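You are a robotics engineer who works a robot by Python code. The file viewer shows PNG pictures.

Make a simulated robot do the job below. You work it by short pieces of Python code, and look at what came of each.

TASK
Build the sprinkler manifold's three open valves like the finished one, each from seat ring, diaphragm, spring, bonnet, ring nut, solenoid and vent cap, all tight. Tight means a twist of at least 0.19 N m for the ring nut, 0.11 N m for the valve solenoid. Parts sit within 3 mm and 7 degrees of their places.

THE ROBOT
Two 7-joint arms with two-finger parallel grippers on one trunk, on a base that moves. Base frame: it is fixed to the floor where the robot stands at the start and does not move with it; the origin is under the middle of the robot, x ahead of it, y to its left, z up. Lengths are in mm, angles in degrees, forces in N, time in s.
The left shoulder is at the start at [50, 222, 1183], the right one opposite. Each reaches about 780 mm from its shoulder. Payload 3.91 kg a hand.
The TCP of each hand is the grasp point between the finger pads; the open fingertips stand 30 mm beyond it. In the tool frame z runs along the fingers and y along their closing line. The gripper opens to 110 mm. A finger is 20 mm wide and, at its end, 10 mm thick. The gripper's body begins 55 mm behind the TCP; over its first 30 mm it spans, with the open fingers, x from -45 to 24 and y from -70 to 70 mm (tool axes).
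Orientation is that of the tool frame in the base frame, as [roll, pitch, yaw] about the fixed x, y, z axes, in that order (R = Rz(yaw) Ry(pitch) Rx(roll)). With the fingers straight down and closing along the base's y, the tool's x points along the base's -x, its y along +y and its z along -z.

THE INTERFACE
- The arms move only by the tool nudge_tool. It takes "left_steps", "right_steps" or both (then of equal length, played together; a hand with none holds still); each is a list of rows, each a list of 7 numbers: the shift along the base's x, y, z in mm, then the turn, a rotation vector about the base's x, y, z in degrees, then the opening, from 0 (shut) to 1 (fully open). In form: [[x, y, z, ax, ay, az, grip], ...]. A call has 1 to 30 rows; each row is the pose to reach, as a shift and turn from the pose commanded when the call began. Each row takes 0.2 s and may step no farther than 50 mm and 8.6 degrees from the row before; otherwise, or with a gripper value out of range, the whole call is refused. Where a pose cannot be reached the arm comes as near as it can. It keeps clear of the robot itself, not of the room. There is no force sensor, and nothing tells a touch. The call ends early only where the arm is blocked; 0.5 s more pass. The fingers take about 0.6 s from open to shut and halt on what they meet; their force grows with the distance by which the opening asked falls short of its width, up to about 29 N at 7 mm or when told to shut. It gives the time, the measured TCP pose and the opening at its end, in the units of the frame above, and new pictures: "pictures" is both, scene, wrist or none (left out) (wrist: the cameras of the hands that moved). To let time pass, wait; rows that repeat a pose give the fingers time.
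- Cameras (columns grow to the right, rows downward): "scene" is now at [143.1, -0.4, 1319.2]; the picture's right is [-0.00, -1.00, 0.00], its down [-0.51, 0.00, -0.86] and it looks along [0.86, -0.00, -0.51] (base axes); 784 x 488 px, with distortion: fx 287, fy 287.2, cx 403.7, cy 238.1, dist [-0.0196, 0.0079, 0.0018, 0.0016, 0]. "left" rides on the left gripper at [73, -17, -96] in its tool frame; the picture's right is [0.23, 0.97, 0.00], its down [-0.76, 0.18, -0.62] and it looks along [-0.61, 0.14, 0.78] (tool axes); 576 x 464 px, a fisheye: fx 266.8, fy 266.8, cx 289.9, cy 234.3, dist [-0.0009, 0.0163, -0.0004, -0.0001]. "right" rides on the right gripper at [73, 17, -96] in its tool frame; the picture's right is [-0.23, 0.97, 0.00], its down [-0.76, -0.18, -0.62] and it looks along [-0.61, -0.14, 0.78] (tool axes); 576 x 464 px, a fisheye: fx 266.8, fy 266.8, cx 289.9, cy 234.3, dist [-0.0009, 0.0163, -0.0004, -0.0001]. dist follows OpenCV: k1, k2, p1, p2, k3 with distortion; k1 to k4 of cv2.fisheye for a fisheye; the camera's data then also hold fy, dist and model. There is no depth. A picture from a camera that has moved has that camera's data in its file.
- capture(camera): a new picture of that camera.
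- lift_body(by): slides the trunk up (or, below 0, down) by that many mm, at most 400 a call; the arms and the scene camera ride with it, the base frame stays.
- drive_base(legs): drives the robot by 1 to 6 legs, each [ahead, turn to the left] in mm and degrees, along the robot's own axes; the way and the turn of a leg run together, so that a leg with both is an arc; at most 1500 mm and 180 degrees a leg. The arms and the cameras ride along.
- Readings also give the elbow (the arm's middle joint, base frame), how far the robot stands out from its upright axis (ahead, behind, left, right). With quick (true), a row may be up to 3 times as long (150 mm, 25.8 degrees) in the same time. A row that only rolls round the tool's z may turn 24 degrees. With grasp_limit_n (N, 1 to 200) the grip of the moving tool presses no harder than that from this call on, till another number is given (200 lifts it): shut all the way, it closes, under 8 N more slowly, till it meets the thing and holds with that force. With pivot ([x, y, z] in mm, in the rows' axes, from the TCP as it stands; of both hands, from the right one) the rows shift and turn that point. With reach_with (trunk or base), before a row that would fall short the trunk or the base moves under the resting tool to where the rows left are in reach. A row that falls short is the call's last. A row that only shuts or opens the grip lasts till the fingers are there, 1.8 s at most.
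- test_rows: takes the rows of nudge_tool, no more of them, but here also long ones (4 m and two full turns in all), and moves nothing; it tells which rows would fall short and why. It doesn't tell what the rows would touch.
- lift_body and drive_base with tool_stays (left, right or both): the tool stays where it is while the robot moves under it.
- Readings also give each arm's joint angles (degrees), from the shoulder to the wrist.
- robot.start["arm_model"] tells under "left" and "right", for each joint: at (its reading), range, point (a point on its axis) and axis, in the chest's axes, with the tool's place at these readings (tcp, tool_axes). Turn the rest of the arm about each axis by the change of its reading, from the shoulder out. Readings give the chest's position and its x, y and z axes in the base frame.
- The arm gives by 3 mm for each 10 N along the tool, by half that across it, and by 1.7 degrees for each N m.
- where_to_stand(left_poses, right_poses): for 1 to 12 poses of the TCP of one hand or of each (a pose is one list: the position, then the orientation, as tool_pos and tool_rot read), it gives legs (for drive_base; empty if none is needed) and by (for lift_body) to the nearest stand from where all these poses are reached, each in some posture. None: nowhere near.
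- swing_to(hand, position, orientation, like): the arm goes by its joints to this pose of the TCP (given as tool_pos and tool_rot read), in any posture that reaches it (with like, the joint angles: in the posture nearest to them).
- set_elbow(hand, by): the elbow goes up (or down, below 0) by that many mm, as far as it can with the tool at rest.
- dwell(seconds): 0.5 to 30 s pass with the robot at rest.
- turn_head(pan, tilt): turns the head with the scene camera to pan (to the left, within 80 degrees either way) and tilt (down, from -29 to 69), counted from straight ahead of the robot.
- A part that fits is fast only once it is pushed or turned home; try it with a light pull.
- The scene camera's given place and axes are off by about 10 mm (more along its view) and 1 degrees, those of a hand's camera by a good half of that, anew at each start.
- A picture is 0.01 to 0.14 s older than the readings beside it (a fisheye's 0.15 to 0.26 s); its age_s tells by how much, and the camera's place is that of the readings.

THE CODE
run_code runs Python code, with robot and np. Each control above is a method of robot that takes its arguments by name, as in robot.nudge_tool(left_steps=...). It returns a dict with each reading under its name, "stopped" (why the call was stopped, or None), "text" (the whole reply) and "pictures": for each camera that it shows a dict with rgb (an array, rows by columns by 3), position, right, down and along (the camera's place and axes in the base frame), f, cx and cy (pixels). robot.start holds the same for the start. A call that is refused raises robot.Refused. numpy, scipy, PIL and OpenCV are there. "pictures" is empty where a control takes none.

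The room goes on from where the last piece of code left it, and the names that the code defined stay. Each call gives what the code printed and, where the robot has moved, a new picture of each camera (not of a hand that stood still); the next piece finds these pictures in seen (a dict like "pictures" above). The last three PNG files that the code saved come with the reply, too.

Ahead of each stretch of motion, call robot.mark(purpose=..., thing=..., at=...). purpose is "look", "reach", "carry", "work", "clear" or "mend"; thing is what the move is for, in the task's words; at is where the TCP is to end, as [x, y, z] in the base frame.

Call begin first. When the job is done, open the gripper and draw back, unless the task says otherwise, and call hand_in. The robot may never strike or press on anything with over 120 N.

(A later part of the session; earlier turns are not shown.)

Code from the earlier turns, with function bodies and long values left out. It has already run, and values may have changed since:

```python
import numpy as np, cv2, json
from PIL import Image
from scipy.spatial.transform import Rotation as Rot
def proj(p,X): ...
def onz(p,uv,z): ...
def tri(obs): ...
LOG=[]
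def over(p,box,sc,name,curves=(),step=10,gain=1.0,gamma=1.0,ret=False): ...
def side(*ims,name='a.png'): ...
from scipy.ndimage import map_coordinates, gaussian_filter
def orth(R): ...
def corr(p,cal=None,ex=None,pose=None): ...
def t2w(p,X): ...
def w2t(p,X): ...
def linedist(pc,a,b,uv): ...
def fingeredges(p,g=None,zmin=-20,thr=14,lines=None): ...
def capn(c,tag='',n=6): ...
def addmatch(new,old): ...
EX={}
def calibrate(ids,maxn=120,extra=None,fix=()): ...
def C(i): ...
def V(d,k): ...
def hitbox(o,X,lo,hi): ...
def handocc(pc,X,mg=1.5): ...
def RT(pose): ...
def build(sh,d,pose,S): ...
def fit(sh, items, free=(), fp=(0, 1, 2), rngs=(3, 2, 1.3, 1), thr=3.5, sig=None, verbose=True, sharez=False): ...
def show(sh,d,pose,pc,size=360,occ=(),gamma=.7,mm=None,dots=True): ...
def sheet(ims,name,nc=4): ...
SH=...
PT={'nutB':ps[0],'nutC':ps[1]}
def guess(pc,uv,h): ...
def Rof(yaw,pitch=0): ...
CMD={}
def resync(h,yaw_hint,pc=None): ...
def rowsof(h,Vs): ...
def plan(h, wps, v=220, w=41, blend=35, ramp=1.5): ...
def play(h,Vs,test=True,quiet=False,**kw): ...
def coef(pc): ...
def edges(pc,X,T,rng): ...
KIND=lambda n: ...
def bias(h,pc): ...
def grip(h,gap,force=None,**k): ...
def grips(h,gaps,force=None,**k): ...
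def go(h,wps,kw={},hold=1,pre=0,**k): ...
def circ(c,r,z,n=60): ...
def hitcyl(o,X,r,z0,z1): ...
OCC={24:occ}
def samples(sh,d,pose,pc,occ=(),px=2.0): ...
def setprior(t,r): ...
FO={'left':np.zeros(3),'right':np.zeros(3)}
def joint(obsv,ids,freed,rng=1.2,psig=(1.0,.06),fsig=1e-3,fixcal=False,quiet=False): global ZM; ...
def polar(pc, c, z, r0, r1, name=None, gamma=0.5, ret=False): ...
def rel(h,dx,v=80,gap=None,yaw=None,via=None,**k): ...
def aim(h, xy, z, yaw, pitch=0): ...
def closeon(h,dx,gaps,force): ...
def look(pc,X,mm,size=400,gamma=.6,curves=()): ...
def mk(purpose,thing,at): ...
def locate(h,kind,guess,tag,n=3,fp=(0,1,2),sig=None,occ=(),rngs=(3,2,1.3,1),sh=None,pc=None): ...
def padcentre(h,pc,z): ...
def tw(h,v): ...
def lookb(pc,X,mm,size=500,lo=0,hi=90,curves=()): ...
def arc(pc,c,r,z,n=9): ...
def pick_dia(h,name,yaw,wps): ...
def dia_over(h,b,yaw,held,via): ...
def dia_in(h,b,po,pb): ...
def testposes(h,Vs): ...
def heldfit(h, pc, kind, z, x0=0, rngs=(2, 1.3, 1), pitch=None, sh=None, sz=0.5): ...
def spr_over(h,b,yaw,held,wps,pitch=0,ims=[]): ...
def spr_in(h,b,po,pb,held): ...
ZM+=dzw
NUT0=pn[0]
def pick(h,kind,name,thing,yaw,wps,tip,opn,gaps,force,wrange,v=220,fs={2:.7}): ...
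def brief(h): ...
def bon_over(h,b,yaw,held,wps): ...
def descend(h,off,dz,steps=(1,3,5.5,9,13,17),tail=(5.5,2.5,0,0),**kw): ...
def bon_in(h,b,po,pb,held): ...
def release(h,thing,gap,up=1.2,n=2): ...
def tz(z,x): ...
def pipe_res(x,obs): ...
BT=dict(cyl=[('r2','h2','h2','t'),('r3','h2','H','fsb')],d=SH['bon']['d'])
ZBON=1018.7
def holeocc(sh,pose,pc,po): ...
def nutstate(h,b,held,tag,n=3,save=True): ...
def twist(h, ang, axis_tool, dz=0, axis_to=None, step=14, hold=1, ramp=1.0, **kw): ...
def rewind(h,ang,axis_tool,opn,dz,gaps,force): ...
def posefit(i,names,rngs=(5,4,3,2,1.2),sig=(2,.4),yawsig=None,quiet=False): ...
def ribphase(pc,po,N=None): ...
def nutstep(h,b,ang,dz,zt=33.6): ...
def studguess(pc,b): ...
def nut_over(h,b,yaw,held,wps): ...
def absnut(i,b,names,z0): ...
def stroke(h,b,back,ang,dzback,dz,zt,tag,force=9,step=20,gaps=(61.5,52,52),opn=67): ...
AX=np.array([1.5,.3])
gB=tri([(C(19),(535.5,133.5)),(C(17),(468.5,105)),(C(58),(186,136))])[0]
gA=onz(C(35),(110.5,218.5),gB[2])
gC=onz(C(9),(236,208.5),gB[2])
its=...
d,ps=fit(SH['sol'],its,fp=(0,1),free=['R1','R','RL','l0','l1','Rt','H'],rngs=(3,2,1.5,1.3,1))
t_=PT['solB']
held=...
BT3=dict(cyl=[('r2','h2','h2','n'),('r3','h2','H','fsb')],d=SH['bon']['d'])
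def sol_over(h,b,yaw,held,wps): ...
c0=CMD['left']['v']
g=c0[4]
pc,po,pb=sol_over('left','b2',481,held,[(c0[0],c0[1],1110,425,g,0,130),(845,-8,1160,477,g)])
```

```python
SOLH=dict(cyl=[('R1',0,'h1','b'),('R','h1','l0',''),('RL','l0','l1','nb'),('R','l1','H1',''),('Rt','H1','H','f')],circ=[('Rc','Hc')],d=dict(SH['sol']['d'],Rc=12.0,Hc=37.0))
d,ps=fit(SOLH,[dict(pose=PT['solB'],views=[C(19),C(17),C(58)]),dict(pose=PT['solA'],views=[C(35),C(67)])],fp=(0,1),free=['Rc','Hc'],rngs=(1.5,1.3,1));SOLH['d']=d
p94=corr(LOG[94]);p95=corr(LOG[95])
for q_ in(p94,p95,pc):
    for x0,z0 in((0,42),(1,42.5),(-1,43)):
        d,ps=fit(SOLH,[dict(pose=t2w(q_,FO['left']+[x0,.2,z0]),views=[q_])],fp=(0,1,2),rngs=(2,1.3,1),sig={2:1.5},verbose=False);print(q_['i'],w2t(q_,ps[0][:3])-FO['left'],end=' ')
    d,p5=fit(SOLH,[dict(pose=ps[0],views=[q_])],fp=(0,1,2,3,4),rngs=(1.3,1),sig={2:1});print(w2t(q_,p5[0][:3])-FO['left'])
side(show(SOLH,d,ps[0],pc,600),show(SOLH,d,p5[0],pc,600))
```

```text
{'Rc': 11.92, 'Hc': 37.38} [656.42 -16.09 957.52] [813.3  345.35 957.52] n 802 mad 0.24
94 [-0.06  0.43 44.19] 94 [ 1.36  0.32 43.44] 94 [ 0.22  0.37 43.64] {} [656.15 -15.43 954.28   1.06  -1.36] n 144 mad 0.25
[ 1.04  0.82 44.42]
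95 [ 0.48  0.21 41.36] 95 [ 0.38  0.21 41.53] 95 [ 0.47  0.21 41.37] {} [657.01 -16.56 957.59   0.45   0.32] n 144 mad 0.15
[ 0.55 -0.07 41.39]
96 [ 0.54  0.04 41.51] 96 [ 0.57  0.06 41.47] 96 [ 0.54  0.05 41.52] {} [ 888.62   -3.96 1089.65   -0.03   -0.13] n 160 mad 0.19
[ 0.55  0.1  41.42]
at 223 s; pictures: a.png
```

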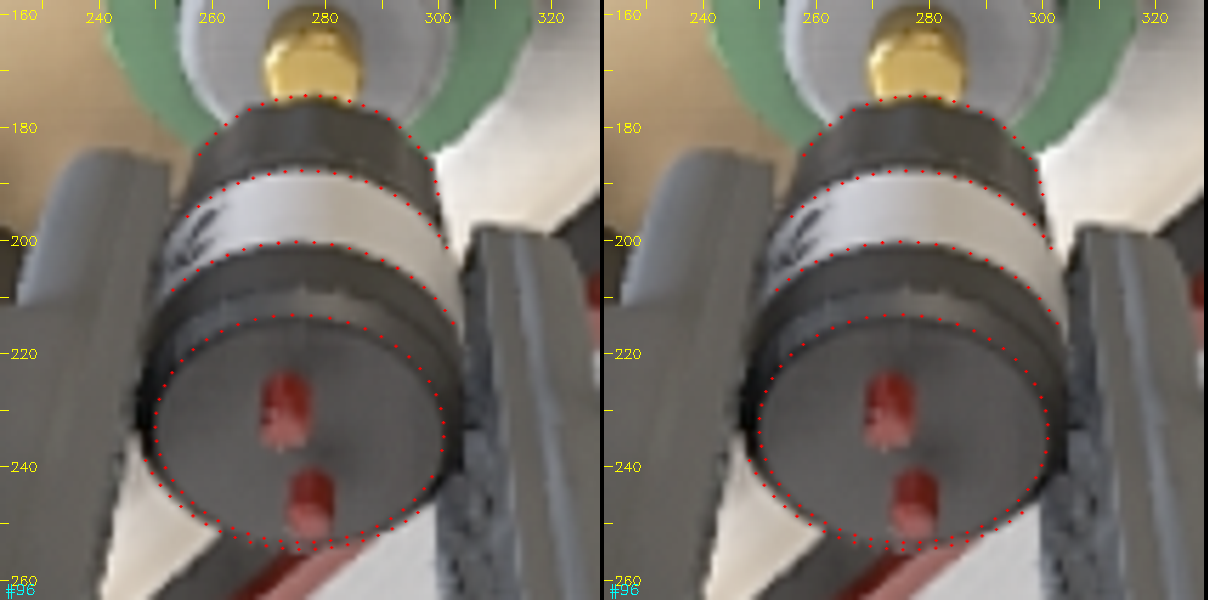

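```python
PT['nut2']=np.r_[PT['b2'][:2],NUT0[2],0,0]
def solhover(h,b,pc,held,names):
    i=pc['i'];po=t2w(pc,held)
    OCC[i]=[(PT[k],17.5,1030,1053) for k in('b1','b2')]+[(PT[b],17.5,1030,1053),(po,14.5,po[2],po[2]+37)]
    EX[i]=posefit(i,names,rngs=(4,3,2,1.2),sig=(1.5,.06));pc=C(i);OCC[i]=[]
    pc,po=locate(h,'sol',t2w(pc,held),'sol',pc=pc,rngs=(1.5,1,1),sig={2:.4},sh=SOLH);oc=[(po,14.3,po[2]-.5,po[2]+37)]
    _,pb=locate(h,'bon',np.r_[PT[b][:2],ZBON],b,pc=pc,sig={2:.3},rngs=(2,1.3,1),sh=BT3,occ=oc);print('offset',pb[:3]-po[:3])
    side(show(SOLH,SOLH['d'],po,pc,600),show(BT3,BT['d'],pb,pc,600,mm=28,occ=oc));return pc,po,pb
held=FO['left']+[.55,.1,41.5]
pc,po,pb=solhover('left','b2',pc,held,['nut1','nut2','v2','v3','capC'])
off=pb[:3]-po[:3];assert np.hypot(*off[:2])<4
descend('left',off,off[2]+43.1-4,steps=(1.5,4,8,13,18,22),tail=(7,4.5,2,0,0,0))
def solstate(h,b,held,tag,n=3):
    pc=corr(capn(h,tag,n))
    pc,po=locate(h,'sol',t2w(pc,held),tag,pc=pc,rngs=(2,1.5,1,1),sig={2:.7},sh=SOLH);oc=[(po,14.3,po[2]-.5,po[2]+37),(po,17.3,1030,1052.7)]
    _,pn=locate(h,'nut',np.r_[po[:2],NUT0[2]],'nut',pc=pc,sig={2:1.5},rngs=(4,3,2,1.3,1),occ=oc)
    lag=(Rot.from_matrix(pc['Rt']).as_euler('xyz',degrees=True)[2]-CMD[h]['v'][3]+180)%360-180
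    print('sol minus nut',po[:3]-pn[:3],'yaw lag %.2f'%lag,'pins',pins(pc,po))
    im=over(pc,(210,125,345,275),4,None,[samples(SOLH,SOLH['d'],po,pc,(),4)[1],samples(SH['nut'],SH['nut']['d'],pn,pc,oc,4)[1]],gamma=.7,ret=True);side(im)
    return pc,po,pn,im
def pins(pc,po):
    z=po[2]+40;u=proj(pc,[*po[:2],z]).astype(int);im=pc['rgb'][u[1]-24:u[1]+24,u[0]-24:u[0]+24].astype(float)
    w=np.clip(im[...,0]-1.45*np.maximum(im[...,1],im[...,2])-4,0,None);yy,xx=np.nonzero(w>0)
    if len(xx)<10: return None
    Y=w2t(pc,onz(pc,np.c_[xx+u[0]-24,yy+u[1]-24],z))[:,:2];Y=Y-Y.mean(0);ax=np.linalg.svd(Y,full_matrices=False)[2][0]
    for _ in range(3):
        k=Y@ax>0;ax=Y[k].mean(0)-Y[~k].mean(0)
    return round(float(np.degrees(np.arctan2(-ax[1],ax[0]))%180),1)
pc,po,pn,im=solstate('left','b2',held,'sol set')
```

```text
96 [ 0.17 -1.85 -0.33  0.   -0.01  0.08] {'nut1': 0.41, 'nut2': 0.29, 'v2': 0.23, 'v3': 0.63, 'capC': 0.52}
#96 sol at [ 888.74   -5.82 1089.26] in pads [ 0.57  0.05 41.47] n 159/169 mad 0.13
#96 b2 at [ 886.45   -4.36 1018.72] in pads [  3.17  -1.43 112.  ] n 37/39 mad 0.13
offset [ -2.29   1.47 -70.54]
left t 225.4 pos [887.2, -4.7, 1099.2] err [-0.43 -0.01 -0.46] rot [179.9, 0.1, 120.7] gap 27.5 j [85.8, 58.3, -68.7, 60.2, -101.1, 104.1, 165.3] elbow [672.9, 177.6, 1222.3] chest z 1227.1 
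#97 sol set at [ 886.54   -3.02 1057.59] in pads [ 0.55  0.08 41.49] n 161/169 mad 0.25
#97 nut at [ 886.41   -3.62 1015.06] in pads [ 0.18 -0.48 84.02] n 138/155 mad 0.31
sol minus nut [ 0.13  0.6  42.53] yaw lag -0.30 pins 34.6
at 225 s; pictures: scene, left, a.png
```

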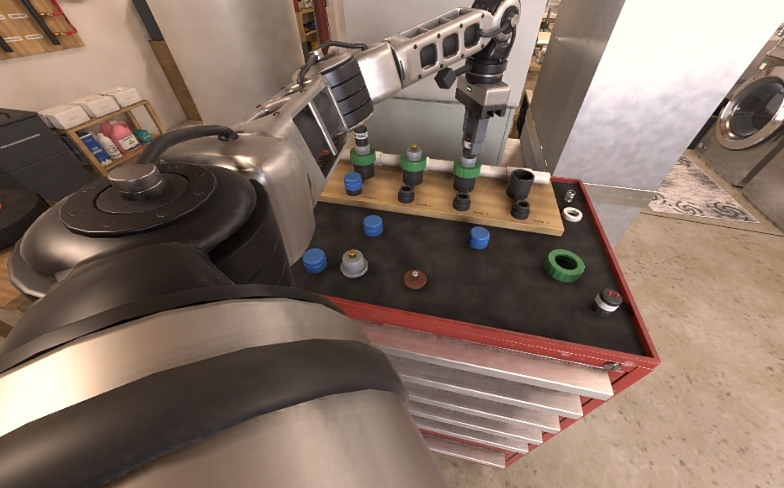

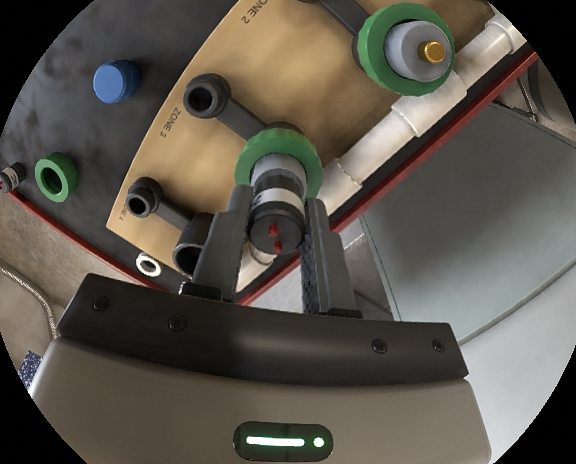

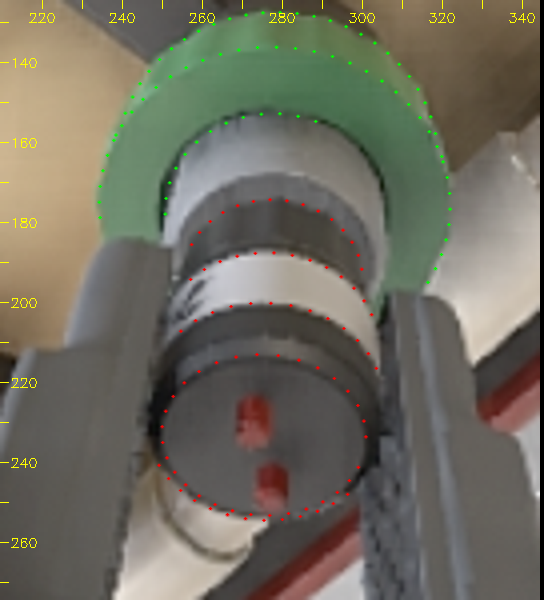

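```python
c0=CMD['left']['v'].copy()
play('left',[c0+np.r_[0,0,z,0,0,0] for z in(-1.5,-3,-3,-3)])
pc,po,pn,im=solstate('left','b2',held,'sol set2')
```

```text
left t 226.3 pos [887.1, -5.9, 1098.9] err [-0.53 -1.21  2.24] rot [179.9, 0.1, 120.7] gap 27.5 j [85.7, 58.4, -68.7, 60.4, -101.0, 104.0, 165.4] elbow [675.6, 178.7, 1222.3] chest z 1227.2 
#98 sol set2 at [ 886.41   -3.97 1057.63] in pads [ 0.57  0.11 41.51] n 163/170 mad 0.25
#98 nut at [ 886.9    -4.4  1015.26] in pads [ 0.08  0.23 83.88] n 146/153 mad 0.37
sol minus nut [-0.5   0.43 42.37] yaw lag -0.29 pins 33.9
at 226 s; pictures: scene, a.png
```

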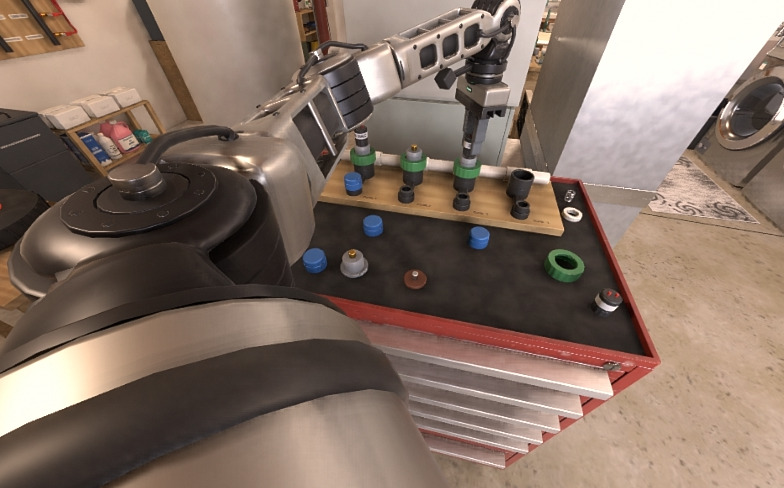

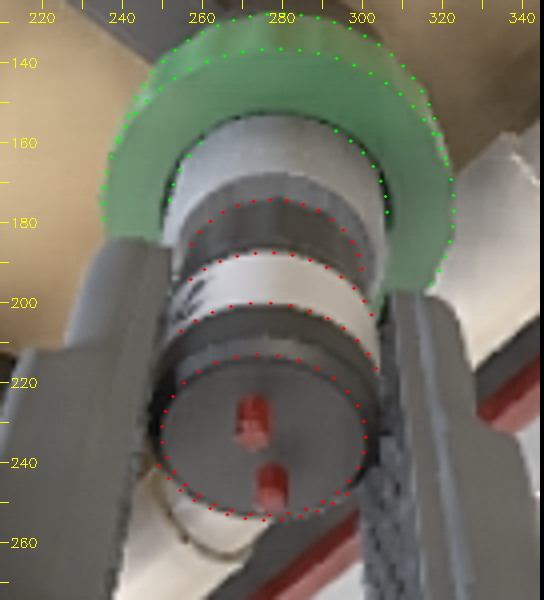

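```python
AX=np.array([2.05,.27]);mk('work','solenoid',CMD['left']['v'])
twist('left',332,AX,dz=-.4,axis_to=(887.1,-3.5),step=20,hold=2,ramp=1.5,grasp_limit_n=10)
pc,po,pn,im=solstate('left','b2',held,'sol 332')
def abssol(i,b,names,held):
    p0=corr(LOG[i]);po=t2w(p0,held)
    OCC[i]=[(c,17.5,1030,1053) for c in(NUT0,PT['b1'],PT['b2'],PT[b])]+[(NUT0,14.5,1050,1092),(po,14.5,po[2],po[2]+37)]
    EX[i]=posefit(i,names,rngs=(4,3,2,1.2),sig=(1.5,.06),yawsig=2);OCC[i]=[];pc=C(i)
    X=t2w(pc,held);print('   sol bottom',X,'T',pc['T']);return X
abssol(98,'b2',['nut1','nut2','v2','v3','capC'],held)
abssol(pc['i'],'b2',['nut1','nut2','v1','v2','v3','b3'],w2t(pc,po[:3]))
```

```text
left t 230.6 pos [888.2, -5.1, 1098.2] err [-0.52 -0.31  1.94] rot [179.9, 0.1, 148.7] gap 27.4 j [88.4, 58.9, -75.0, 60.2, -97.7, 101.3, -166.4] elbow [673.3, 180.5, 1230.7] chest z 1232.7 
#99 sol 332 at [ 887.1    -3.87 1056.74] in pads [ 0.44  0.12 41.78] n 155/166 mad 0.25
#99 nut at [ 887.11   -3.66 1015.29] in pads [ 0.67  0.23 83.23] n 158/170 mad 0.37
sol minus nut [-0.01 -0.21 41.45] yaw lag -0.24 pins 178.1
98 [ 0.43 -0.7  -0.83  0.03 -0.03  0.43] {'nut1': 0.39, 'nut2': 0.34, 'v2': 0.29, 'v3': 0.24, 'capC': 0.46}
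   sol bottom [ 886.85   -4.67 1056.81] T [ 887.52   -6.51 1098.32]
99 [ 0.24 -1.52 -1.15  0.02 -0.01  0.33] {'nut1': 0.38, 'nut2': 0.4, 'v1': 0.18, 'v2': 0.23, 'v3': 0.39, 'b3': 0.15}
   sol bottom [ 887.34   -5.39 1055.58] T [ 888.7    -6.64 1097.37]
at 231 s; pictures: scene, left, a.png
```

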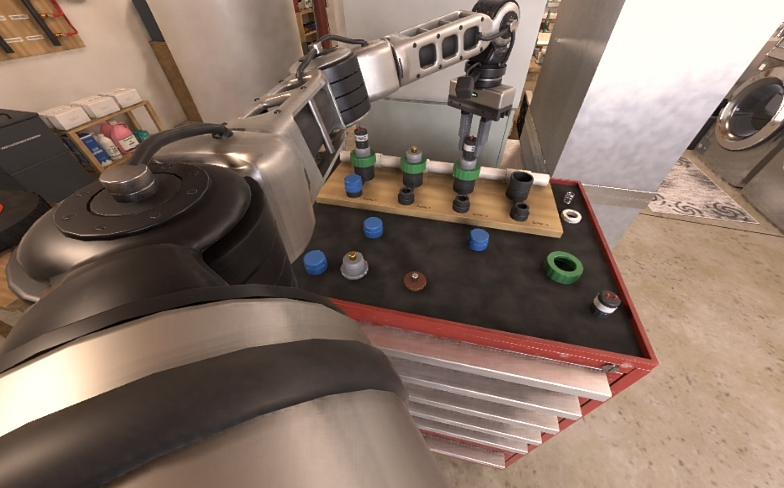

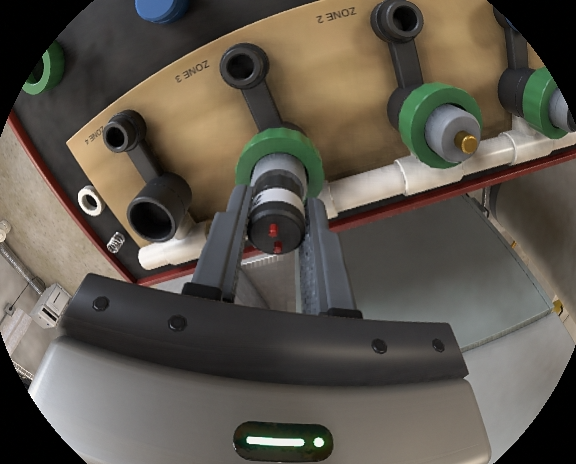

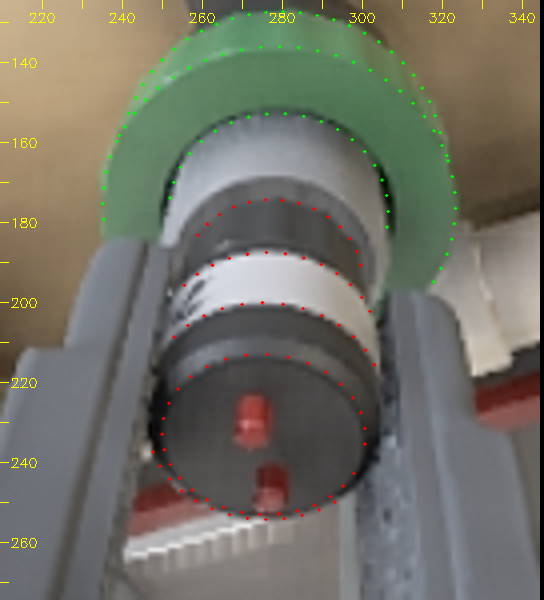

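```python
def pins(pc,po):
    z=po[2]+40;u=proj(pc,[*po[:2],z]).astype(int);im=pc['rgb'][u[1]-24:u[1]+24,u[0]-24:u[0]+24].astype(float)
    w=np.clip(im[...,0]-1.5*np.maximum(im[...,1],im[...,2])-4,0,None);yy,xx=np.nonzero(w>0)
    X=onz(pc,np.c_[xx+u[0]-24,yy+u[1]-24],z);X=X[np.hypot(*(X[:,:2]-po[:2]).T)<10]
    if len(X)<10: return None
    Y=w2t(pc,X)[:,:2];Y=Y-Y.mean(0);ax=np.linalg.svd(Y,full_matrices=False)[2][0]
    for _ in range(3):
        k=Y@ax>0;ax=Y[k].mean(0)-Y[~k].mean(0)
    return round(float(np.degrees(np.arctan2(-ax[1],ax[0]))%180),1)
def solstroke(h,b,back,ang,dzback,dz,zt,tag,force=10,step=20,gaps=(31,22,22)):
    rewind(h,back,AX,37,dzback,list(gaps),force)
    pc=corr(capn(h,'regrip',2));pc,po=locate(h,'sol',t2w(pc,[AX[0],AX[1],zt]),'regrip',pc=pc,rngs=(2,1.5,1,1),sig={2:.8},sh=SOLH);a0=pins(pc,po)
    twist(h,ang,AX,dz=dz,step=step,hold=2,ramp=1.5)
    pc,po,pn,im=solstate(h,b,w2t(pc,po[:3]),tag);a1=pins(pc,po);slip=(a1-a0+60)%180-60;print('slip',round(slip,1));return pc,po,im,slip
AX=np.array([1.9,.27])
pc,po,im1,slip=solstroke('left','b2',334,334,1.8,-1.8,42,'sol 666')
assert abs(slip)<5
pc,po,im2,slip=solstroke('left','b2',334,334,.7,-1.8,42,'sol 1000');side(im1,im2)
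abssol(pc['i'],'b2',['nut1','nut2','v1','v2','v3','b3'],w2t(pc,po[:3]))
```

```text
left t 236.0 pos [887.8, -5.3, 1098.7] err [-0.24  0.02  0.64] rot [179.8, -0.1, 122.8] gap 27.6 j [81.8, 57.5, -62.4, 60.2, -104.7, 105.5, 167.0] elbow [674.0, 174.6, 1216.4] chest z 1232.6 
#100 regrip at [ 887.16   -4.02 1056.75] in pads [ 0.15  0.07 42.05] n 157/169 mad 0.25
left t 240.3 pos [888.1, -4.8, 1098.1] err [-0.62 -0.01  1.84] rot [179.9, 0.1, 148.6] gap 27.6 j [87.6, 58.9, -73.9, 60.2, -98.2, 101.5, -166.5] elbow [672.8, 181.4, 1233.1] chest z 1234.5 
#101 sol 666 at [ 887.18   -3.54 1056.06] in pads [ 0.04  0.1  42.28] n 162/172 mad 0.19
#101 nut at [ 886.86   -3.33 1015.72] in pads [ 0.46 -0.   82.61] n 160/170 mad 0.37
sol minus nut [ 0.32 -0.21 40.34] yaw lag -0.38 pins 48.0
slip 0.4
left t 246.2 pos [886.7, -6.0, 1096.7] err [-1.34 -0.68 -0.26] rot [179.9, 0.0, 122.9] gap 27.0 j [80.0, 57.3, -60.2, 60.6, -105.8, 105.6, 167.1] elbow [676.3, 173.1, 1213.5] chest z 1236.1 
#102 regrip at [ 886.07   -3.94 1055.26] in pads [ 0.35  0.09 41.3 ] n 149/163 mad 0.25
left t 250.6 pos [888.0, -4.6, 1096.2] err [-0.72  0.19  1.04] rot [179.9, 0.0, 148.8] gap 27.0 j [85.8, 58.6, -71.1, 60.1, -99.7, 102.1, -166.6] elbow [673.8, 180.8, 1229.4] chest z 1236.1 
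#103 sol 1000 at [ 886.76   -3.43 1054.97] in pads [ 0.31  0.15 41.39] n 149/161 mad 0.25
#103 nut at [ 886.55   -3.36 1014.53] in pads [ 0.56  0.04 81.83] n 157/169 mad 0.37
sol minus nut [ 0.22 -0.07 40.44] yaw lag -0.18 pins 73.7
slip -0.3
103 [ 0.82 -1.77 -0.38  0.   -0.01  0.46] {'nut1': 0.38, 'nut2': 0.4, 'v1': 0.13, 'v2': 0.19, 'v3': 0.45, 'b3': 0.13}
   sol bottom [ 887.58   -5.21 1054.58] T [ 888.91   -6.44 1095.98]
at 251 s; pictures: scene, a.png
```

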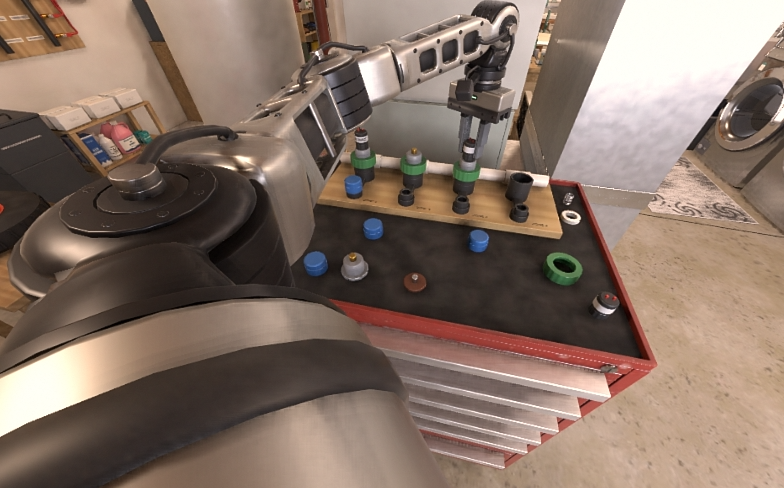

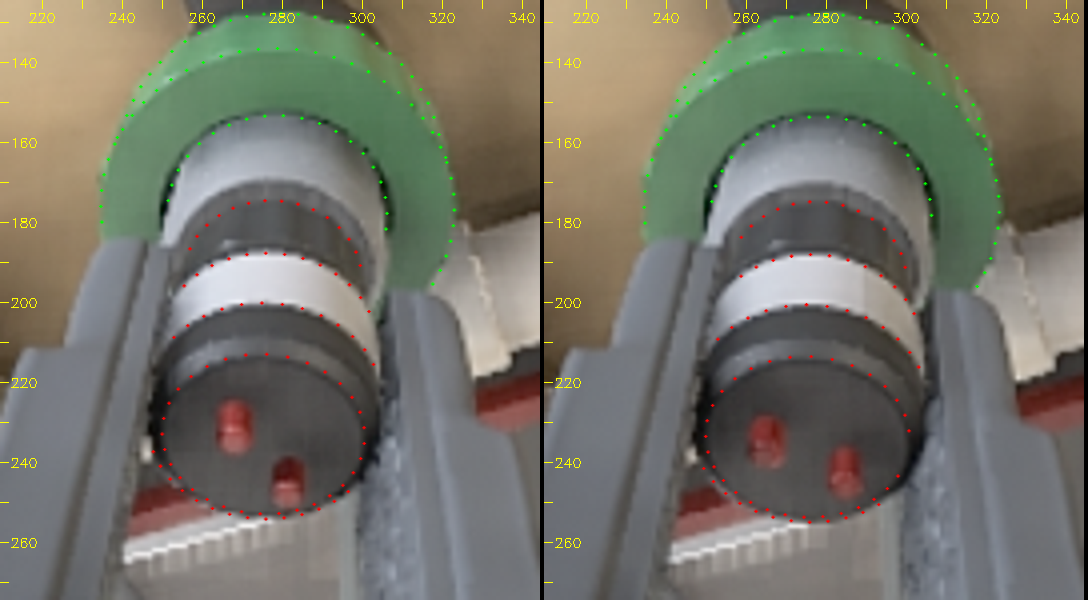

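```python
for i in(49,50,51,64,65,69): 
    if i not in EX: OCC[i]=OCC.get(i,[])+[(NUT0,17.5,1030,1053),(NUT0,14.5,1050,1092)];EX[i]=posefit(i,['nut0','cap0','capB','v1'] if i<69 else ['nut0','v1','v2','capC'],rngs=(3,2,1.2),sig=(1.5,.06))
for i in(49,51,64,69,70,71,72,74,76): OCC[i]=[]
for vs in((49,51,64),(69,70),(72,74,76),(11,16,17),(49,51,64,69,70,71,72,74,76,11,16,17)):
    d,ps=fit(SH['sol'],[dict(pose=[*NUT0[:2],1053],views=[C(i) for i in vs])],fp=(0,1,2),rngs=(3,2,1.3,1),sig={0:.3,1:.3})
SOL0=ps[0]
sc=corr(capn('scene','sol',5))
for c_,z0 in((NUT0,1053),(PT['b2'],1054)): fit(SH['sol'],[dict(pose=[*c_[:2],z0],views=[sc])],fp=(0,1,2),rngs=(1.3,1),sig={0:.3,1:.3})
sheet([show(SH['sol'],d,SOL0,C(i),400,gamma=.55,mm=30) for i in(51,69,76,17)],'a.png')
```

```text
64 [ 0.05  0.09  0.54 -0.   -0.01  0.03] {'nut0': 0.43, 'cap0': 0.38, 'capB': 0.2, 'v1': 0.13}
65 [-1.44 -0.16 -0.19  0.01  0.01  0.01] {'nut0': 0.48, 'cap0': 0.37, 'capB': 0.24}
69 [-0.63 -1.67 -0.08 -0.01 -0.03  0.05] {'nut0': 0.4, 'v1': 0.22, 'v2': 0.23, 'capC': 0.32}
{} [ 879.1   230.48 1052.29] n 523 mad 0.23
{} [ 879.15  230.56 1052.38] n 305 mad 0.23
{} [ 878.97  230.85 1052.36] n 559 mad 0.21
{} [ 878.79  230.41 1052.08] n 100 mad 0.23
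{} [ 879.07  230.59 1052.38] n 1581 mad 0.26
{} [ 878.69  230.79 1052.01] n 44 mad 0.25
{} [ 887.04   -4.77 1054.55] n 42 mad 0.31
at 251 s; pictures: a.png
```

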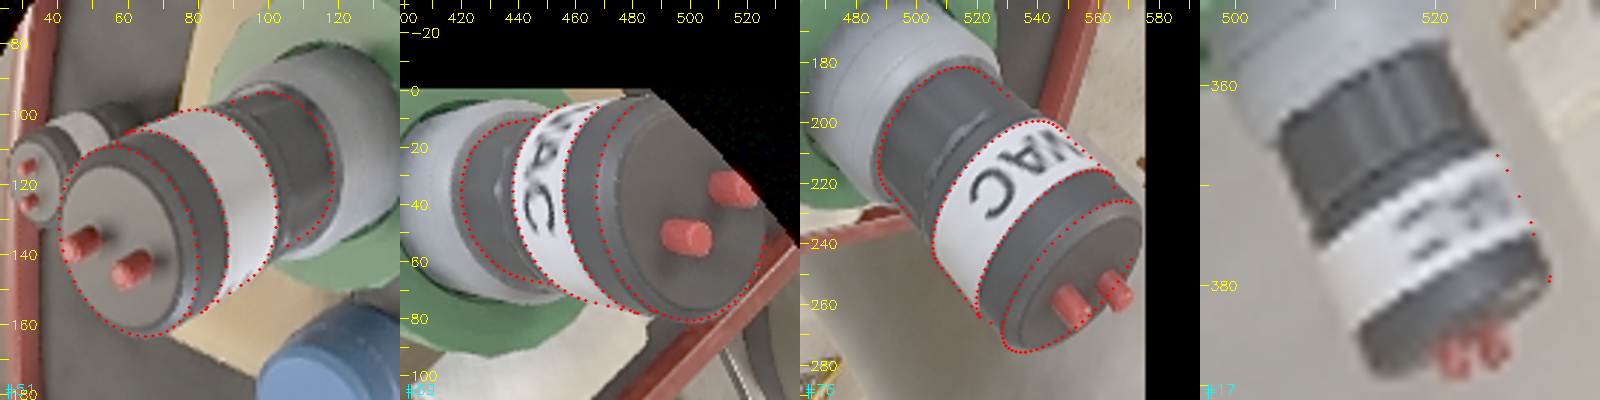

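```python
pc,po,im1,slip=solstroke('left','b2',334,334,.6,-1.5,41.5,'sol 1334',force=13,step=22);ims=[im1]
abssol(pc['i'],'b2',['nut1','nut2','v1','v2','v3','b3'],w2t(pc,po[:3]))
if abs(slip)<5:
    pc,po,im2,slip=solstroke('left','b2',334,334,.6,-1.5,41.5,'sol 1668',force=13,step=22);ims.append(im2)
    abssol(pc['i'],'b2',['nut1','nut2','v1','v2','v3','b3'],w2t(pc,po[:3]))
side(*ims)
```

```text
left t 256.3 pos [886.5, -6.0, 1096.6] err [-1.54 -0.68  0.84] rot [-179.9, 0.0, 123.0] gap 27.2 j [78.6, 57.3, -59.0, 60.7, -106.2, 105.4, 167.0] elbow [673.7, 176.6, 1217.0] chest z 1239.2 
#105 regrip at [ 886.08   -5.11 1055.28] in pads [-0.39  0.24 41.35] n 153/166 mad 0.13
left t 260.2 pos [889.2, -5.1, 1095.3] err [ 0.48 -0.31  1.04] rot [-179.8, -0.1, 148.7] gap 27.2 j [84.7, 58.7, -70.6, 60.1, -99.9, 101.6, -166.7] elbow [670.9, 179.1, 1230.8] chest z 1239.2 
#106 sol 1334 at [ 888.     -4.29 1053.83] in pads [-0.51  0.29 41.42] n 149/163 mad 0.25
#106 nut at [ 886.92   -4.21 1015.68] in pads [ 0.39 -0.09 79.58] n 155/170 mad 0.38
sol minus nut [ 1.08 -0.07 38.16] yaw lag -0.22 pins 100.1
slip -1.3
106 [ 0.25 -0.73 -0.47  0.04 -0.01  0.4 ] {'nut1': 0.36, 'nut2': 0.41, 'v1': 0.18, 'v2': 0.18, 'v3': 0.44, 'b3': 0.13}
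   sol bottom [ 888.24   -4.99 1053.36] T [ 888.97   -5.86 1094.78]
left t 266.5 pos [886.9, -6.0, 1094.8] err [-1.14 -0.68 -0.06] rot [-179.9, 0.0, 122.9] gap 27.6 j [77.5, 57.2, -58.0, 60.8, -106.7, 105.0, 167.0] elbow [673.0, 173.9, 1215.4] chest z 1241.8 
#107 regrip at [ 886.83   -4.73 1053.67] in pads [-0.13  0.29 41.42] n 154/170 mad 0.13
left t 270.4 pos [887.2, -5.3, 1094.6] err [-1.52 -0.51  1.24] rot [-179.9, 0.2, 148.5] gap 27.1 j [83.9, 59.0, -70.1, 60.8, -99.9, 101.0, -166.6] elbow [671.4, 181.1, 1231.9] chest z 1241.8 
#108 sol 1668 at [ 886.64   -4.36 1052.98] in pads [-0.09  0.28 41.42] n 146/162 mad 0.13
#108 nut at [ 886.63   -3.77 1014.52] in pads [ 0.35  0.86 79.87] n 150/169 mad 0.31
sol minus nut [ 0.01 -0.6  38.45] yaw lag -0.45 pins 126.8
slip -0.3
108 [ 0.8  -1.49 -0.48 -0.   -0.01  0.52] {'nut1': 0.29, 'nut2': 0.4, 'v1': 0.15, 'v2': 0.24, 'v3': 0.41, 'b3': 0.14}
   sol bottom [ 887.45   -5.86 1052.49] T [ 888.35   -6.83 1093.92]
at 270 s; pictures: scene, a.png
```

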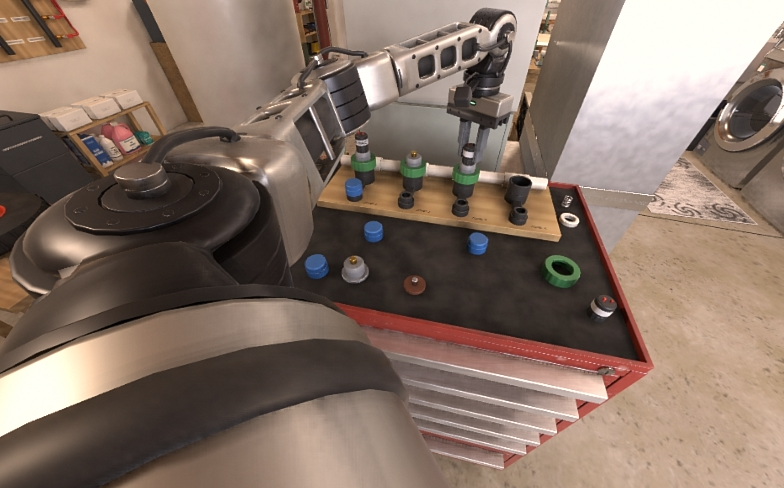

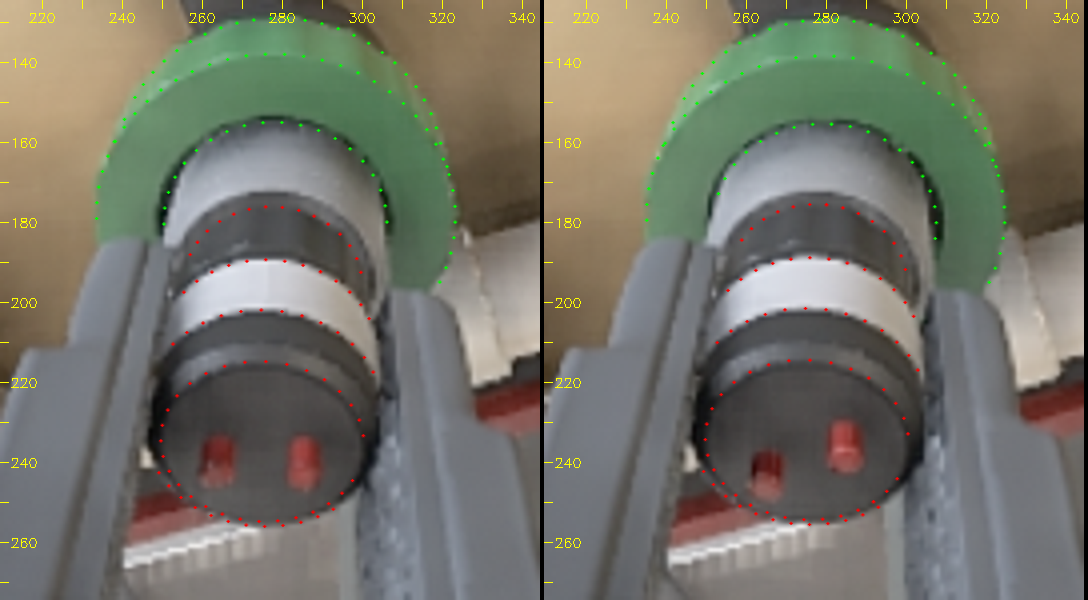

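```python
pc,po,im1,slip=solstroke('left','b2',334,165,.8,-.7,41.5,'sol 1833',force=15,step=14,gaps=(31,22,22,22))
```

```text
left t 276.7 pos [888.1, -6.7, 1094.1] err [ 0.06 -1.38 -0.06] rot [179.9, -0.1, 123.0] gap 27.4 j [77.3, 56.8, -57.0, 60.6, -107.5, 105.7, 166.9] elbow [676.7, 173.8, 1213.6] chest z 1240.7 
#109 regrip at [ 887.22   -4.89 1052.76] in pads [ 0.09  0.17 41.54] n 151/165 mad 0.25
left t 280.1 pos [885.2, -2.6, 1094.8] err [-0.8  -0.49  1.34] rot [-180.0, -0.1, -42.1] gap 27.4 j [80.6, 59.1, -64.2, 62.2, -102.8, 103.1, 2.9] elbow [671.5, 185.3, 1224.0] chest z 1240.7 
#110 sol 1833 at [ 886.1    -4.24 1053.26] in pads [ 0.07  0.18 41.59] n 151/167 mad 0.13
#110 nut at [ 886.79   -4.27 1014.68] in pads [ 0.53 -0.3  80.17] n 164/171 mad 0.37
sol minus nut [-0.69  0.03 38.58] yaw lag -0.15 pins 151.6
slip -1.4
at 280 s; pictures: scene, left, a.png
```

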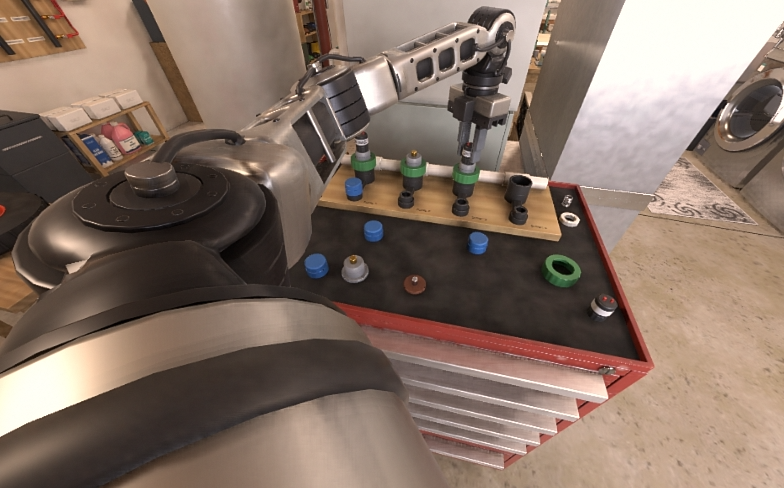

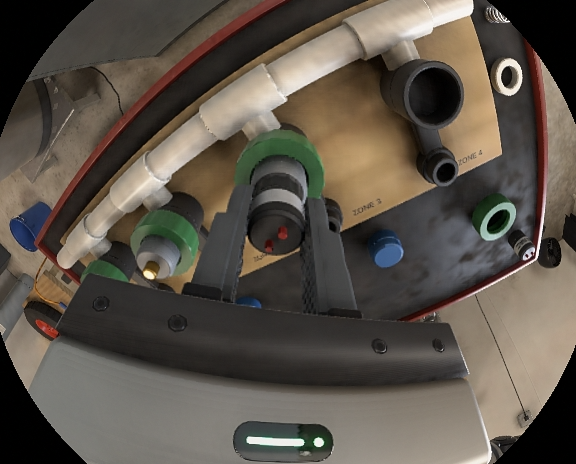

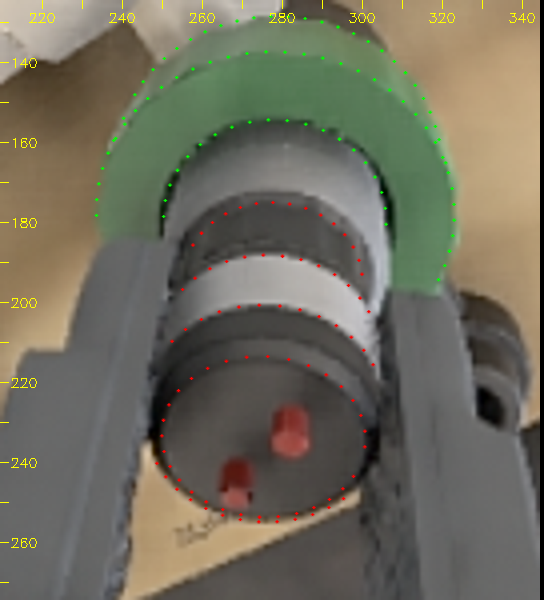

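```python
a0=pins(pc,po)
twist('left',169,AX,dz=-.3,step=14,hold=2,ramp=1.5)
pc,po,pn,im=solstate('left','b2',w2t(pc,po[:3]),'sol 2002');print('slip',(pins(pc,po)-a0+60)%180-60)
abssol(pc['i'],'b2',['nut1','nut2','v1','v2','v3','b3'],w2t(pc,po[:3]))
sheet([look(C(i),[*PT['b2'][:2],1045],30,500,.8) for i in(103,106,108,pc['i'])]+[look(corr(LOG[i]),[*PT['b2'][:2],1045],30,500,.8) for i in(107,109)],'a.png',3)
```

```text
left t 283.4 pos [888.3, -5.7, 1094.5] err [-0.42 -0.91  1.34] rot [179.9, -0.1, 148.9] gap 27.4 j [84.0, 58.6, -69.7, 60.3, -100.3, 101.6, -166.6] elbow [672.8, 181.3, 1230.8] chest z 1240.7 
#111 sol 2002 at [ 887.44   -4.75 1052.91] in pads [-0.04  0.19 41.83] n 152/168 mad 0.25
#111 nut at [ 887.44   -4.37 1014.71] in pads [ 0.1   0.49 80.02] n 146/169 mad 0.37
sol minus nut [-0.   -0.39 38.19] yaw lag -0.18 pins 152.3
slip 0.700000000000017
111 [-0.1  -0.84 -0.47  0.01  0.    0.38] {'nut1': 0.32, 'nut2': 0.39, 'v1': 0.14, 'v2': 0.22, 'v3': 0.44, 'b3': 0.14}
   sol bottom [ 887.33   -5.59 1052.44] T [ 888.43   -6.72 1094.26]
at 283 s; pictures: scene, left, a.png
```

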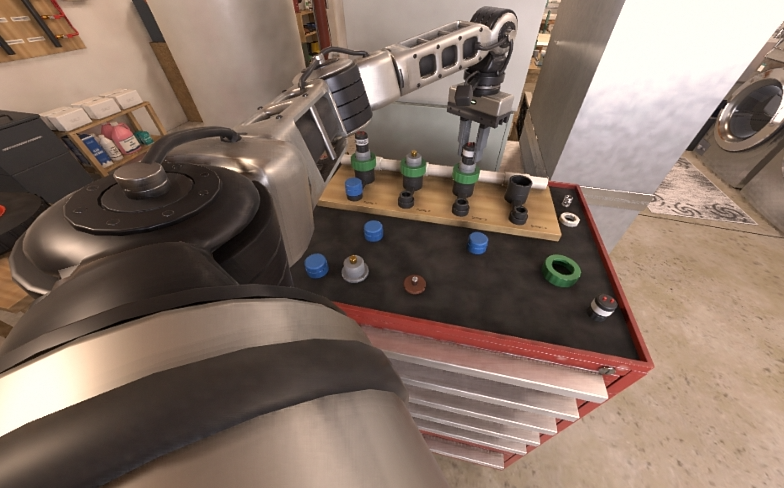

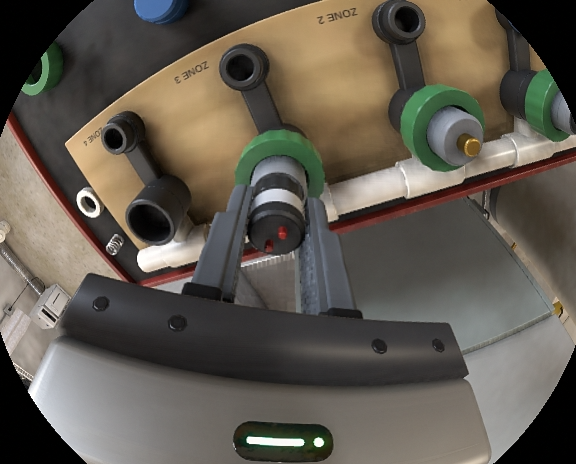

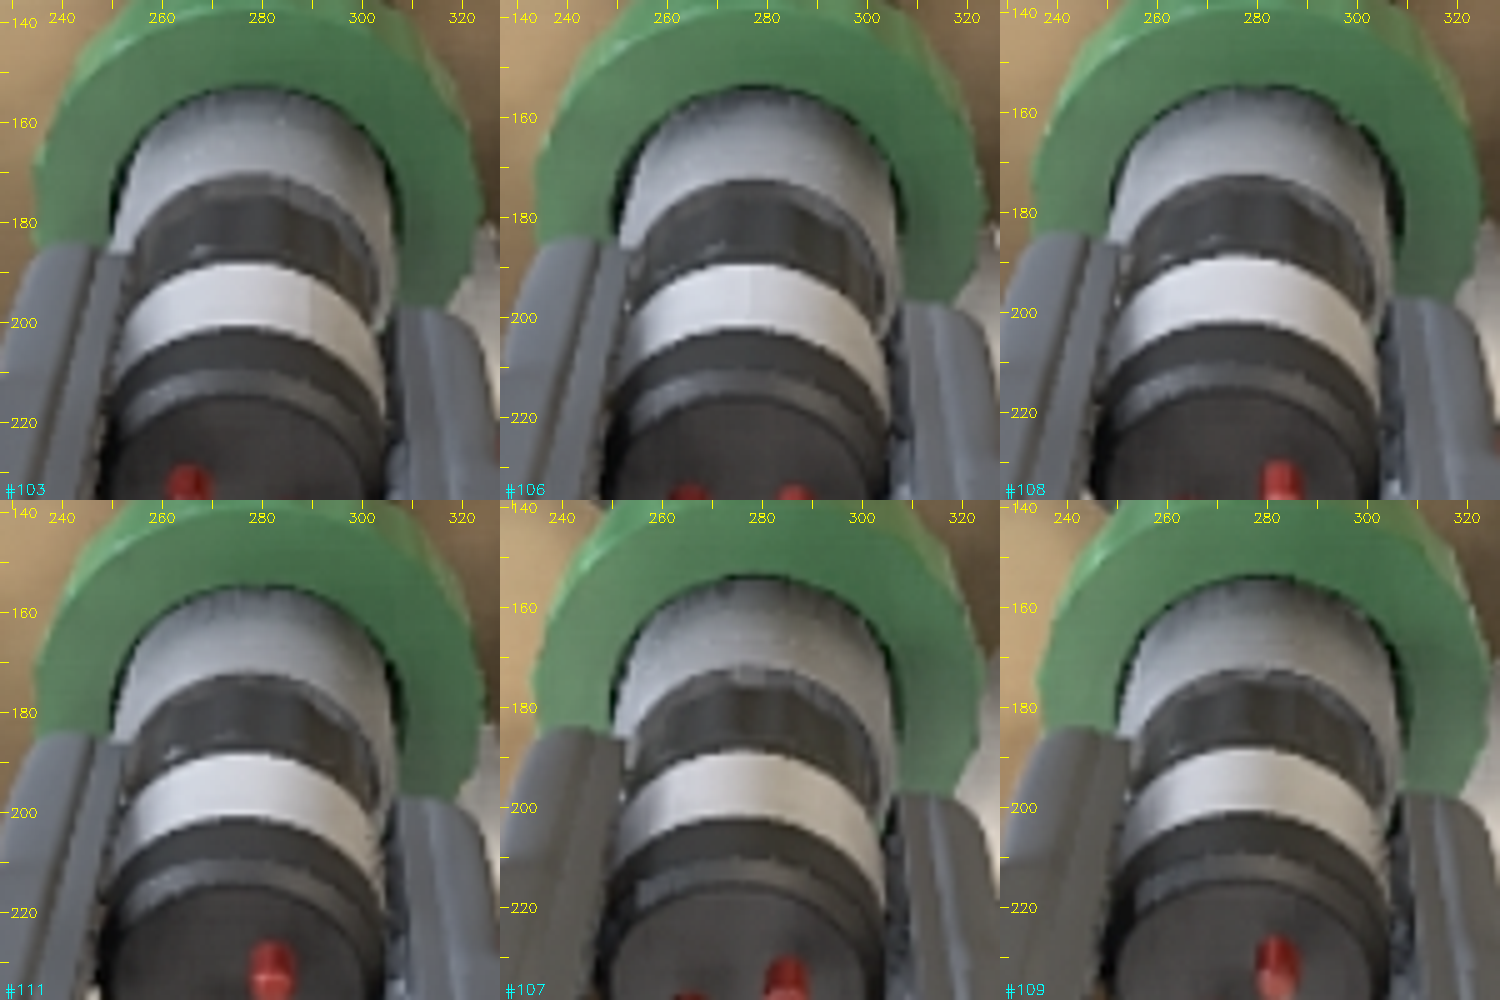

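```python
def unwrap(i,c,r=16.9,z0=1036,z1=1050,span=75,hp=True):
    pc=C(i);az=np.degrees(np.arctan2(pc['position'][1]-c[1],pc['position'][0]-c[0]))
    A,Z=np.meshgrid(np.radians(az+np.linspace(-span,span,600)),np.linspace(z1,z0,150))
    uv=proj(pc,np.c_[c[0]+r*np.cos(A.ravel()),c[1]+r*np.sin(A.ravel()),Z.ravel()]).reshape(150,600,2).astype(np.float32)
    g=LOG[i].get('flt',pc['rgb']).astype(np.float32).mean(2);im=cv2.remap(g,uv[...,0],uv[...,1],cv2.INTER_CUBIC)
    im=np.clip(128+900*(im/gaussian_filter(im,14)-1),0,255).astype(np.uint8);im=np.dstack([im]*3).copy();cv2.putText(im,'#%d az %.0f'%(i,az),(4,14),0,.5,(255,255,0),1);return im
p=capn('left','sol look',12);i_new=p['i'];EX[i_new]=EX[111]
EX[101]=posefit(101,['nut1','v1','v2','v3','b3'],rngs=(4,3,2,1.2),sig=(1.5,.06),yawsig=2,quiet=True)
for i in(100,102,105,107,109): EX[i]=posefit(i,['nut1','v2','v3','capC'],rngs=(4,3,2,1.2),sig=(1.5,.06),yawsig=2,quiet=True)
L=[unwrap(i,PT['b2']) for i in(90,99,101,103,106,108,i_new)];R_=[unwrap(i,PT['b2']) for i in(96,98,100,102,105,107,109)]
Image.fromarray(np.hstack([np.vstack(L),np.vstack(R_)])).save('a.png')
```

```text
at 283 s; pictures: a.png
```

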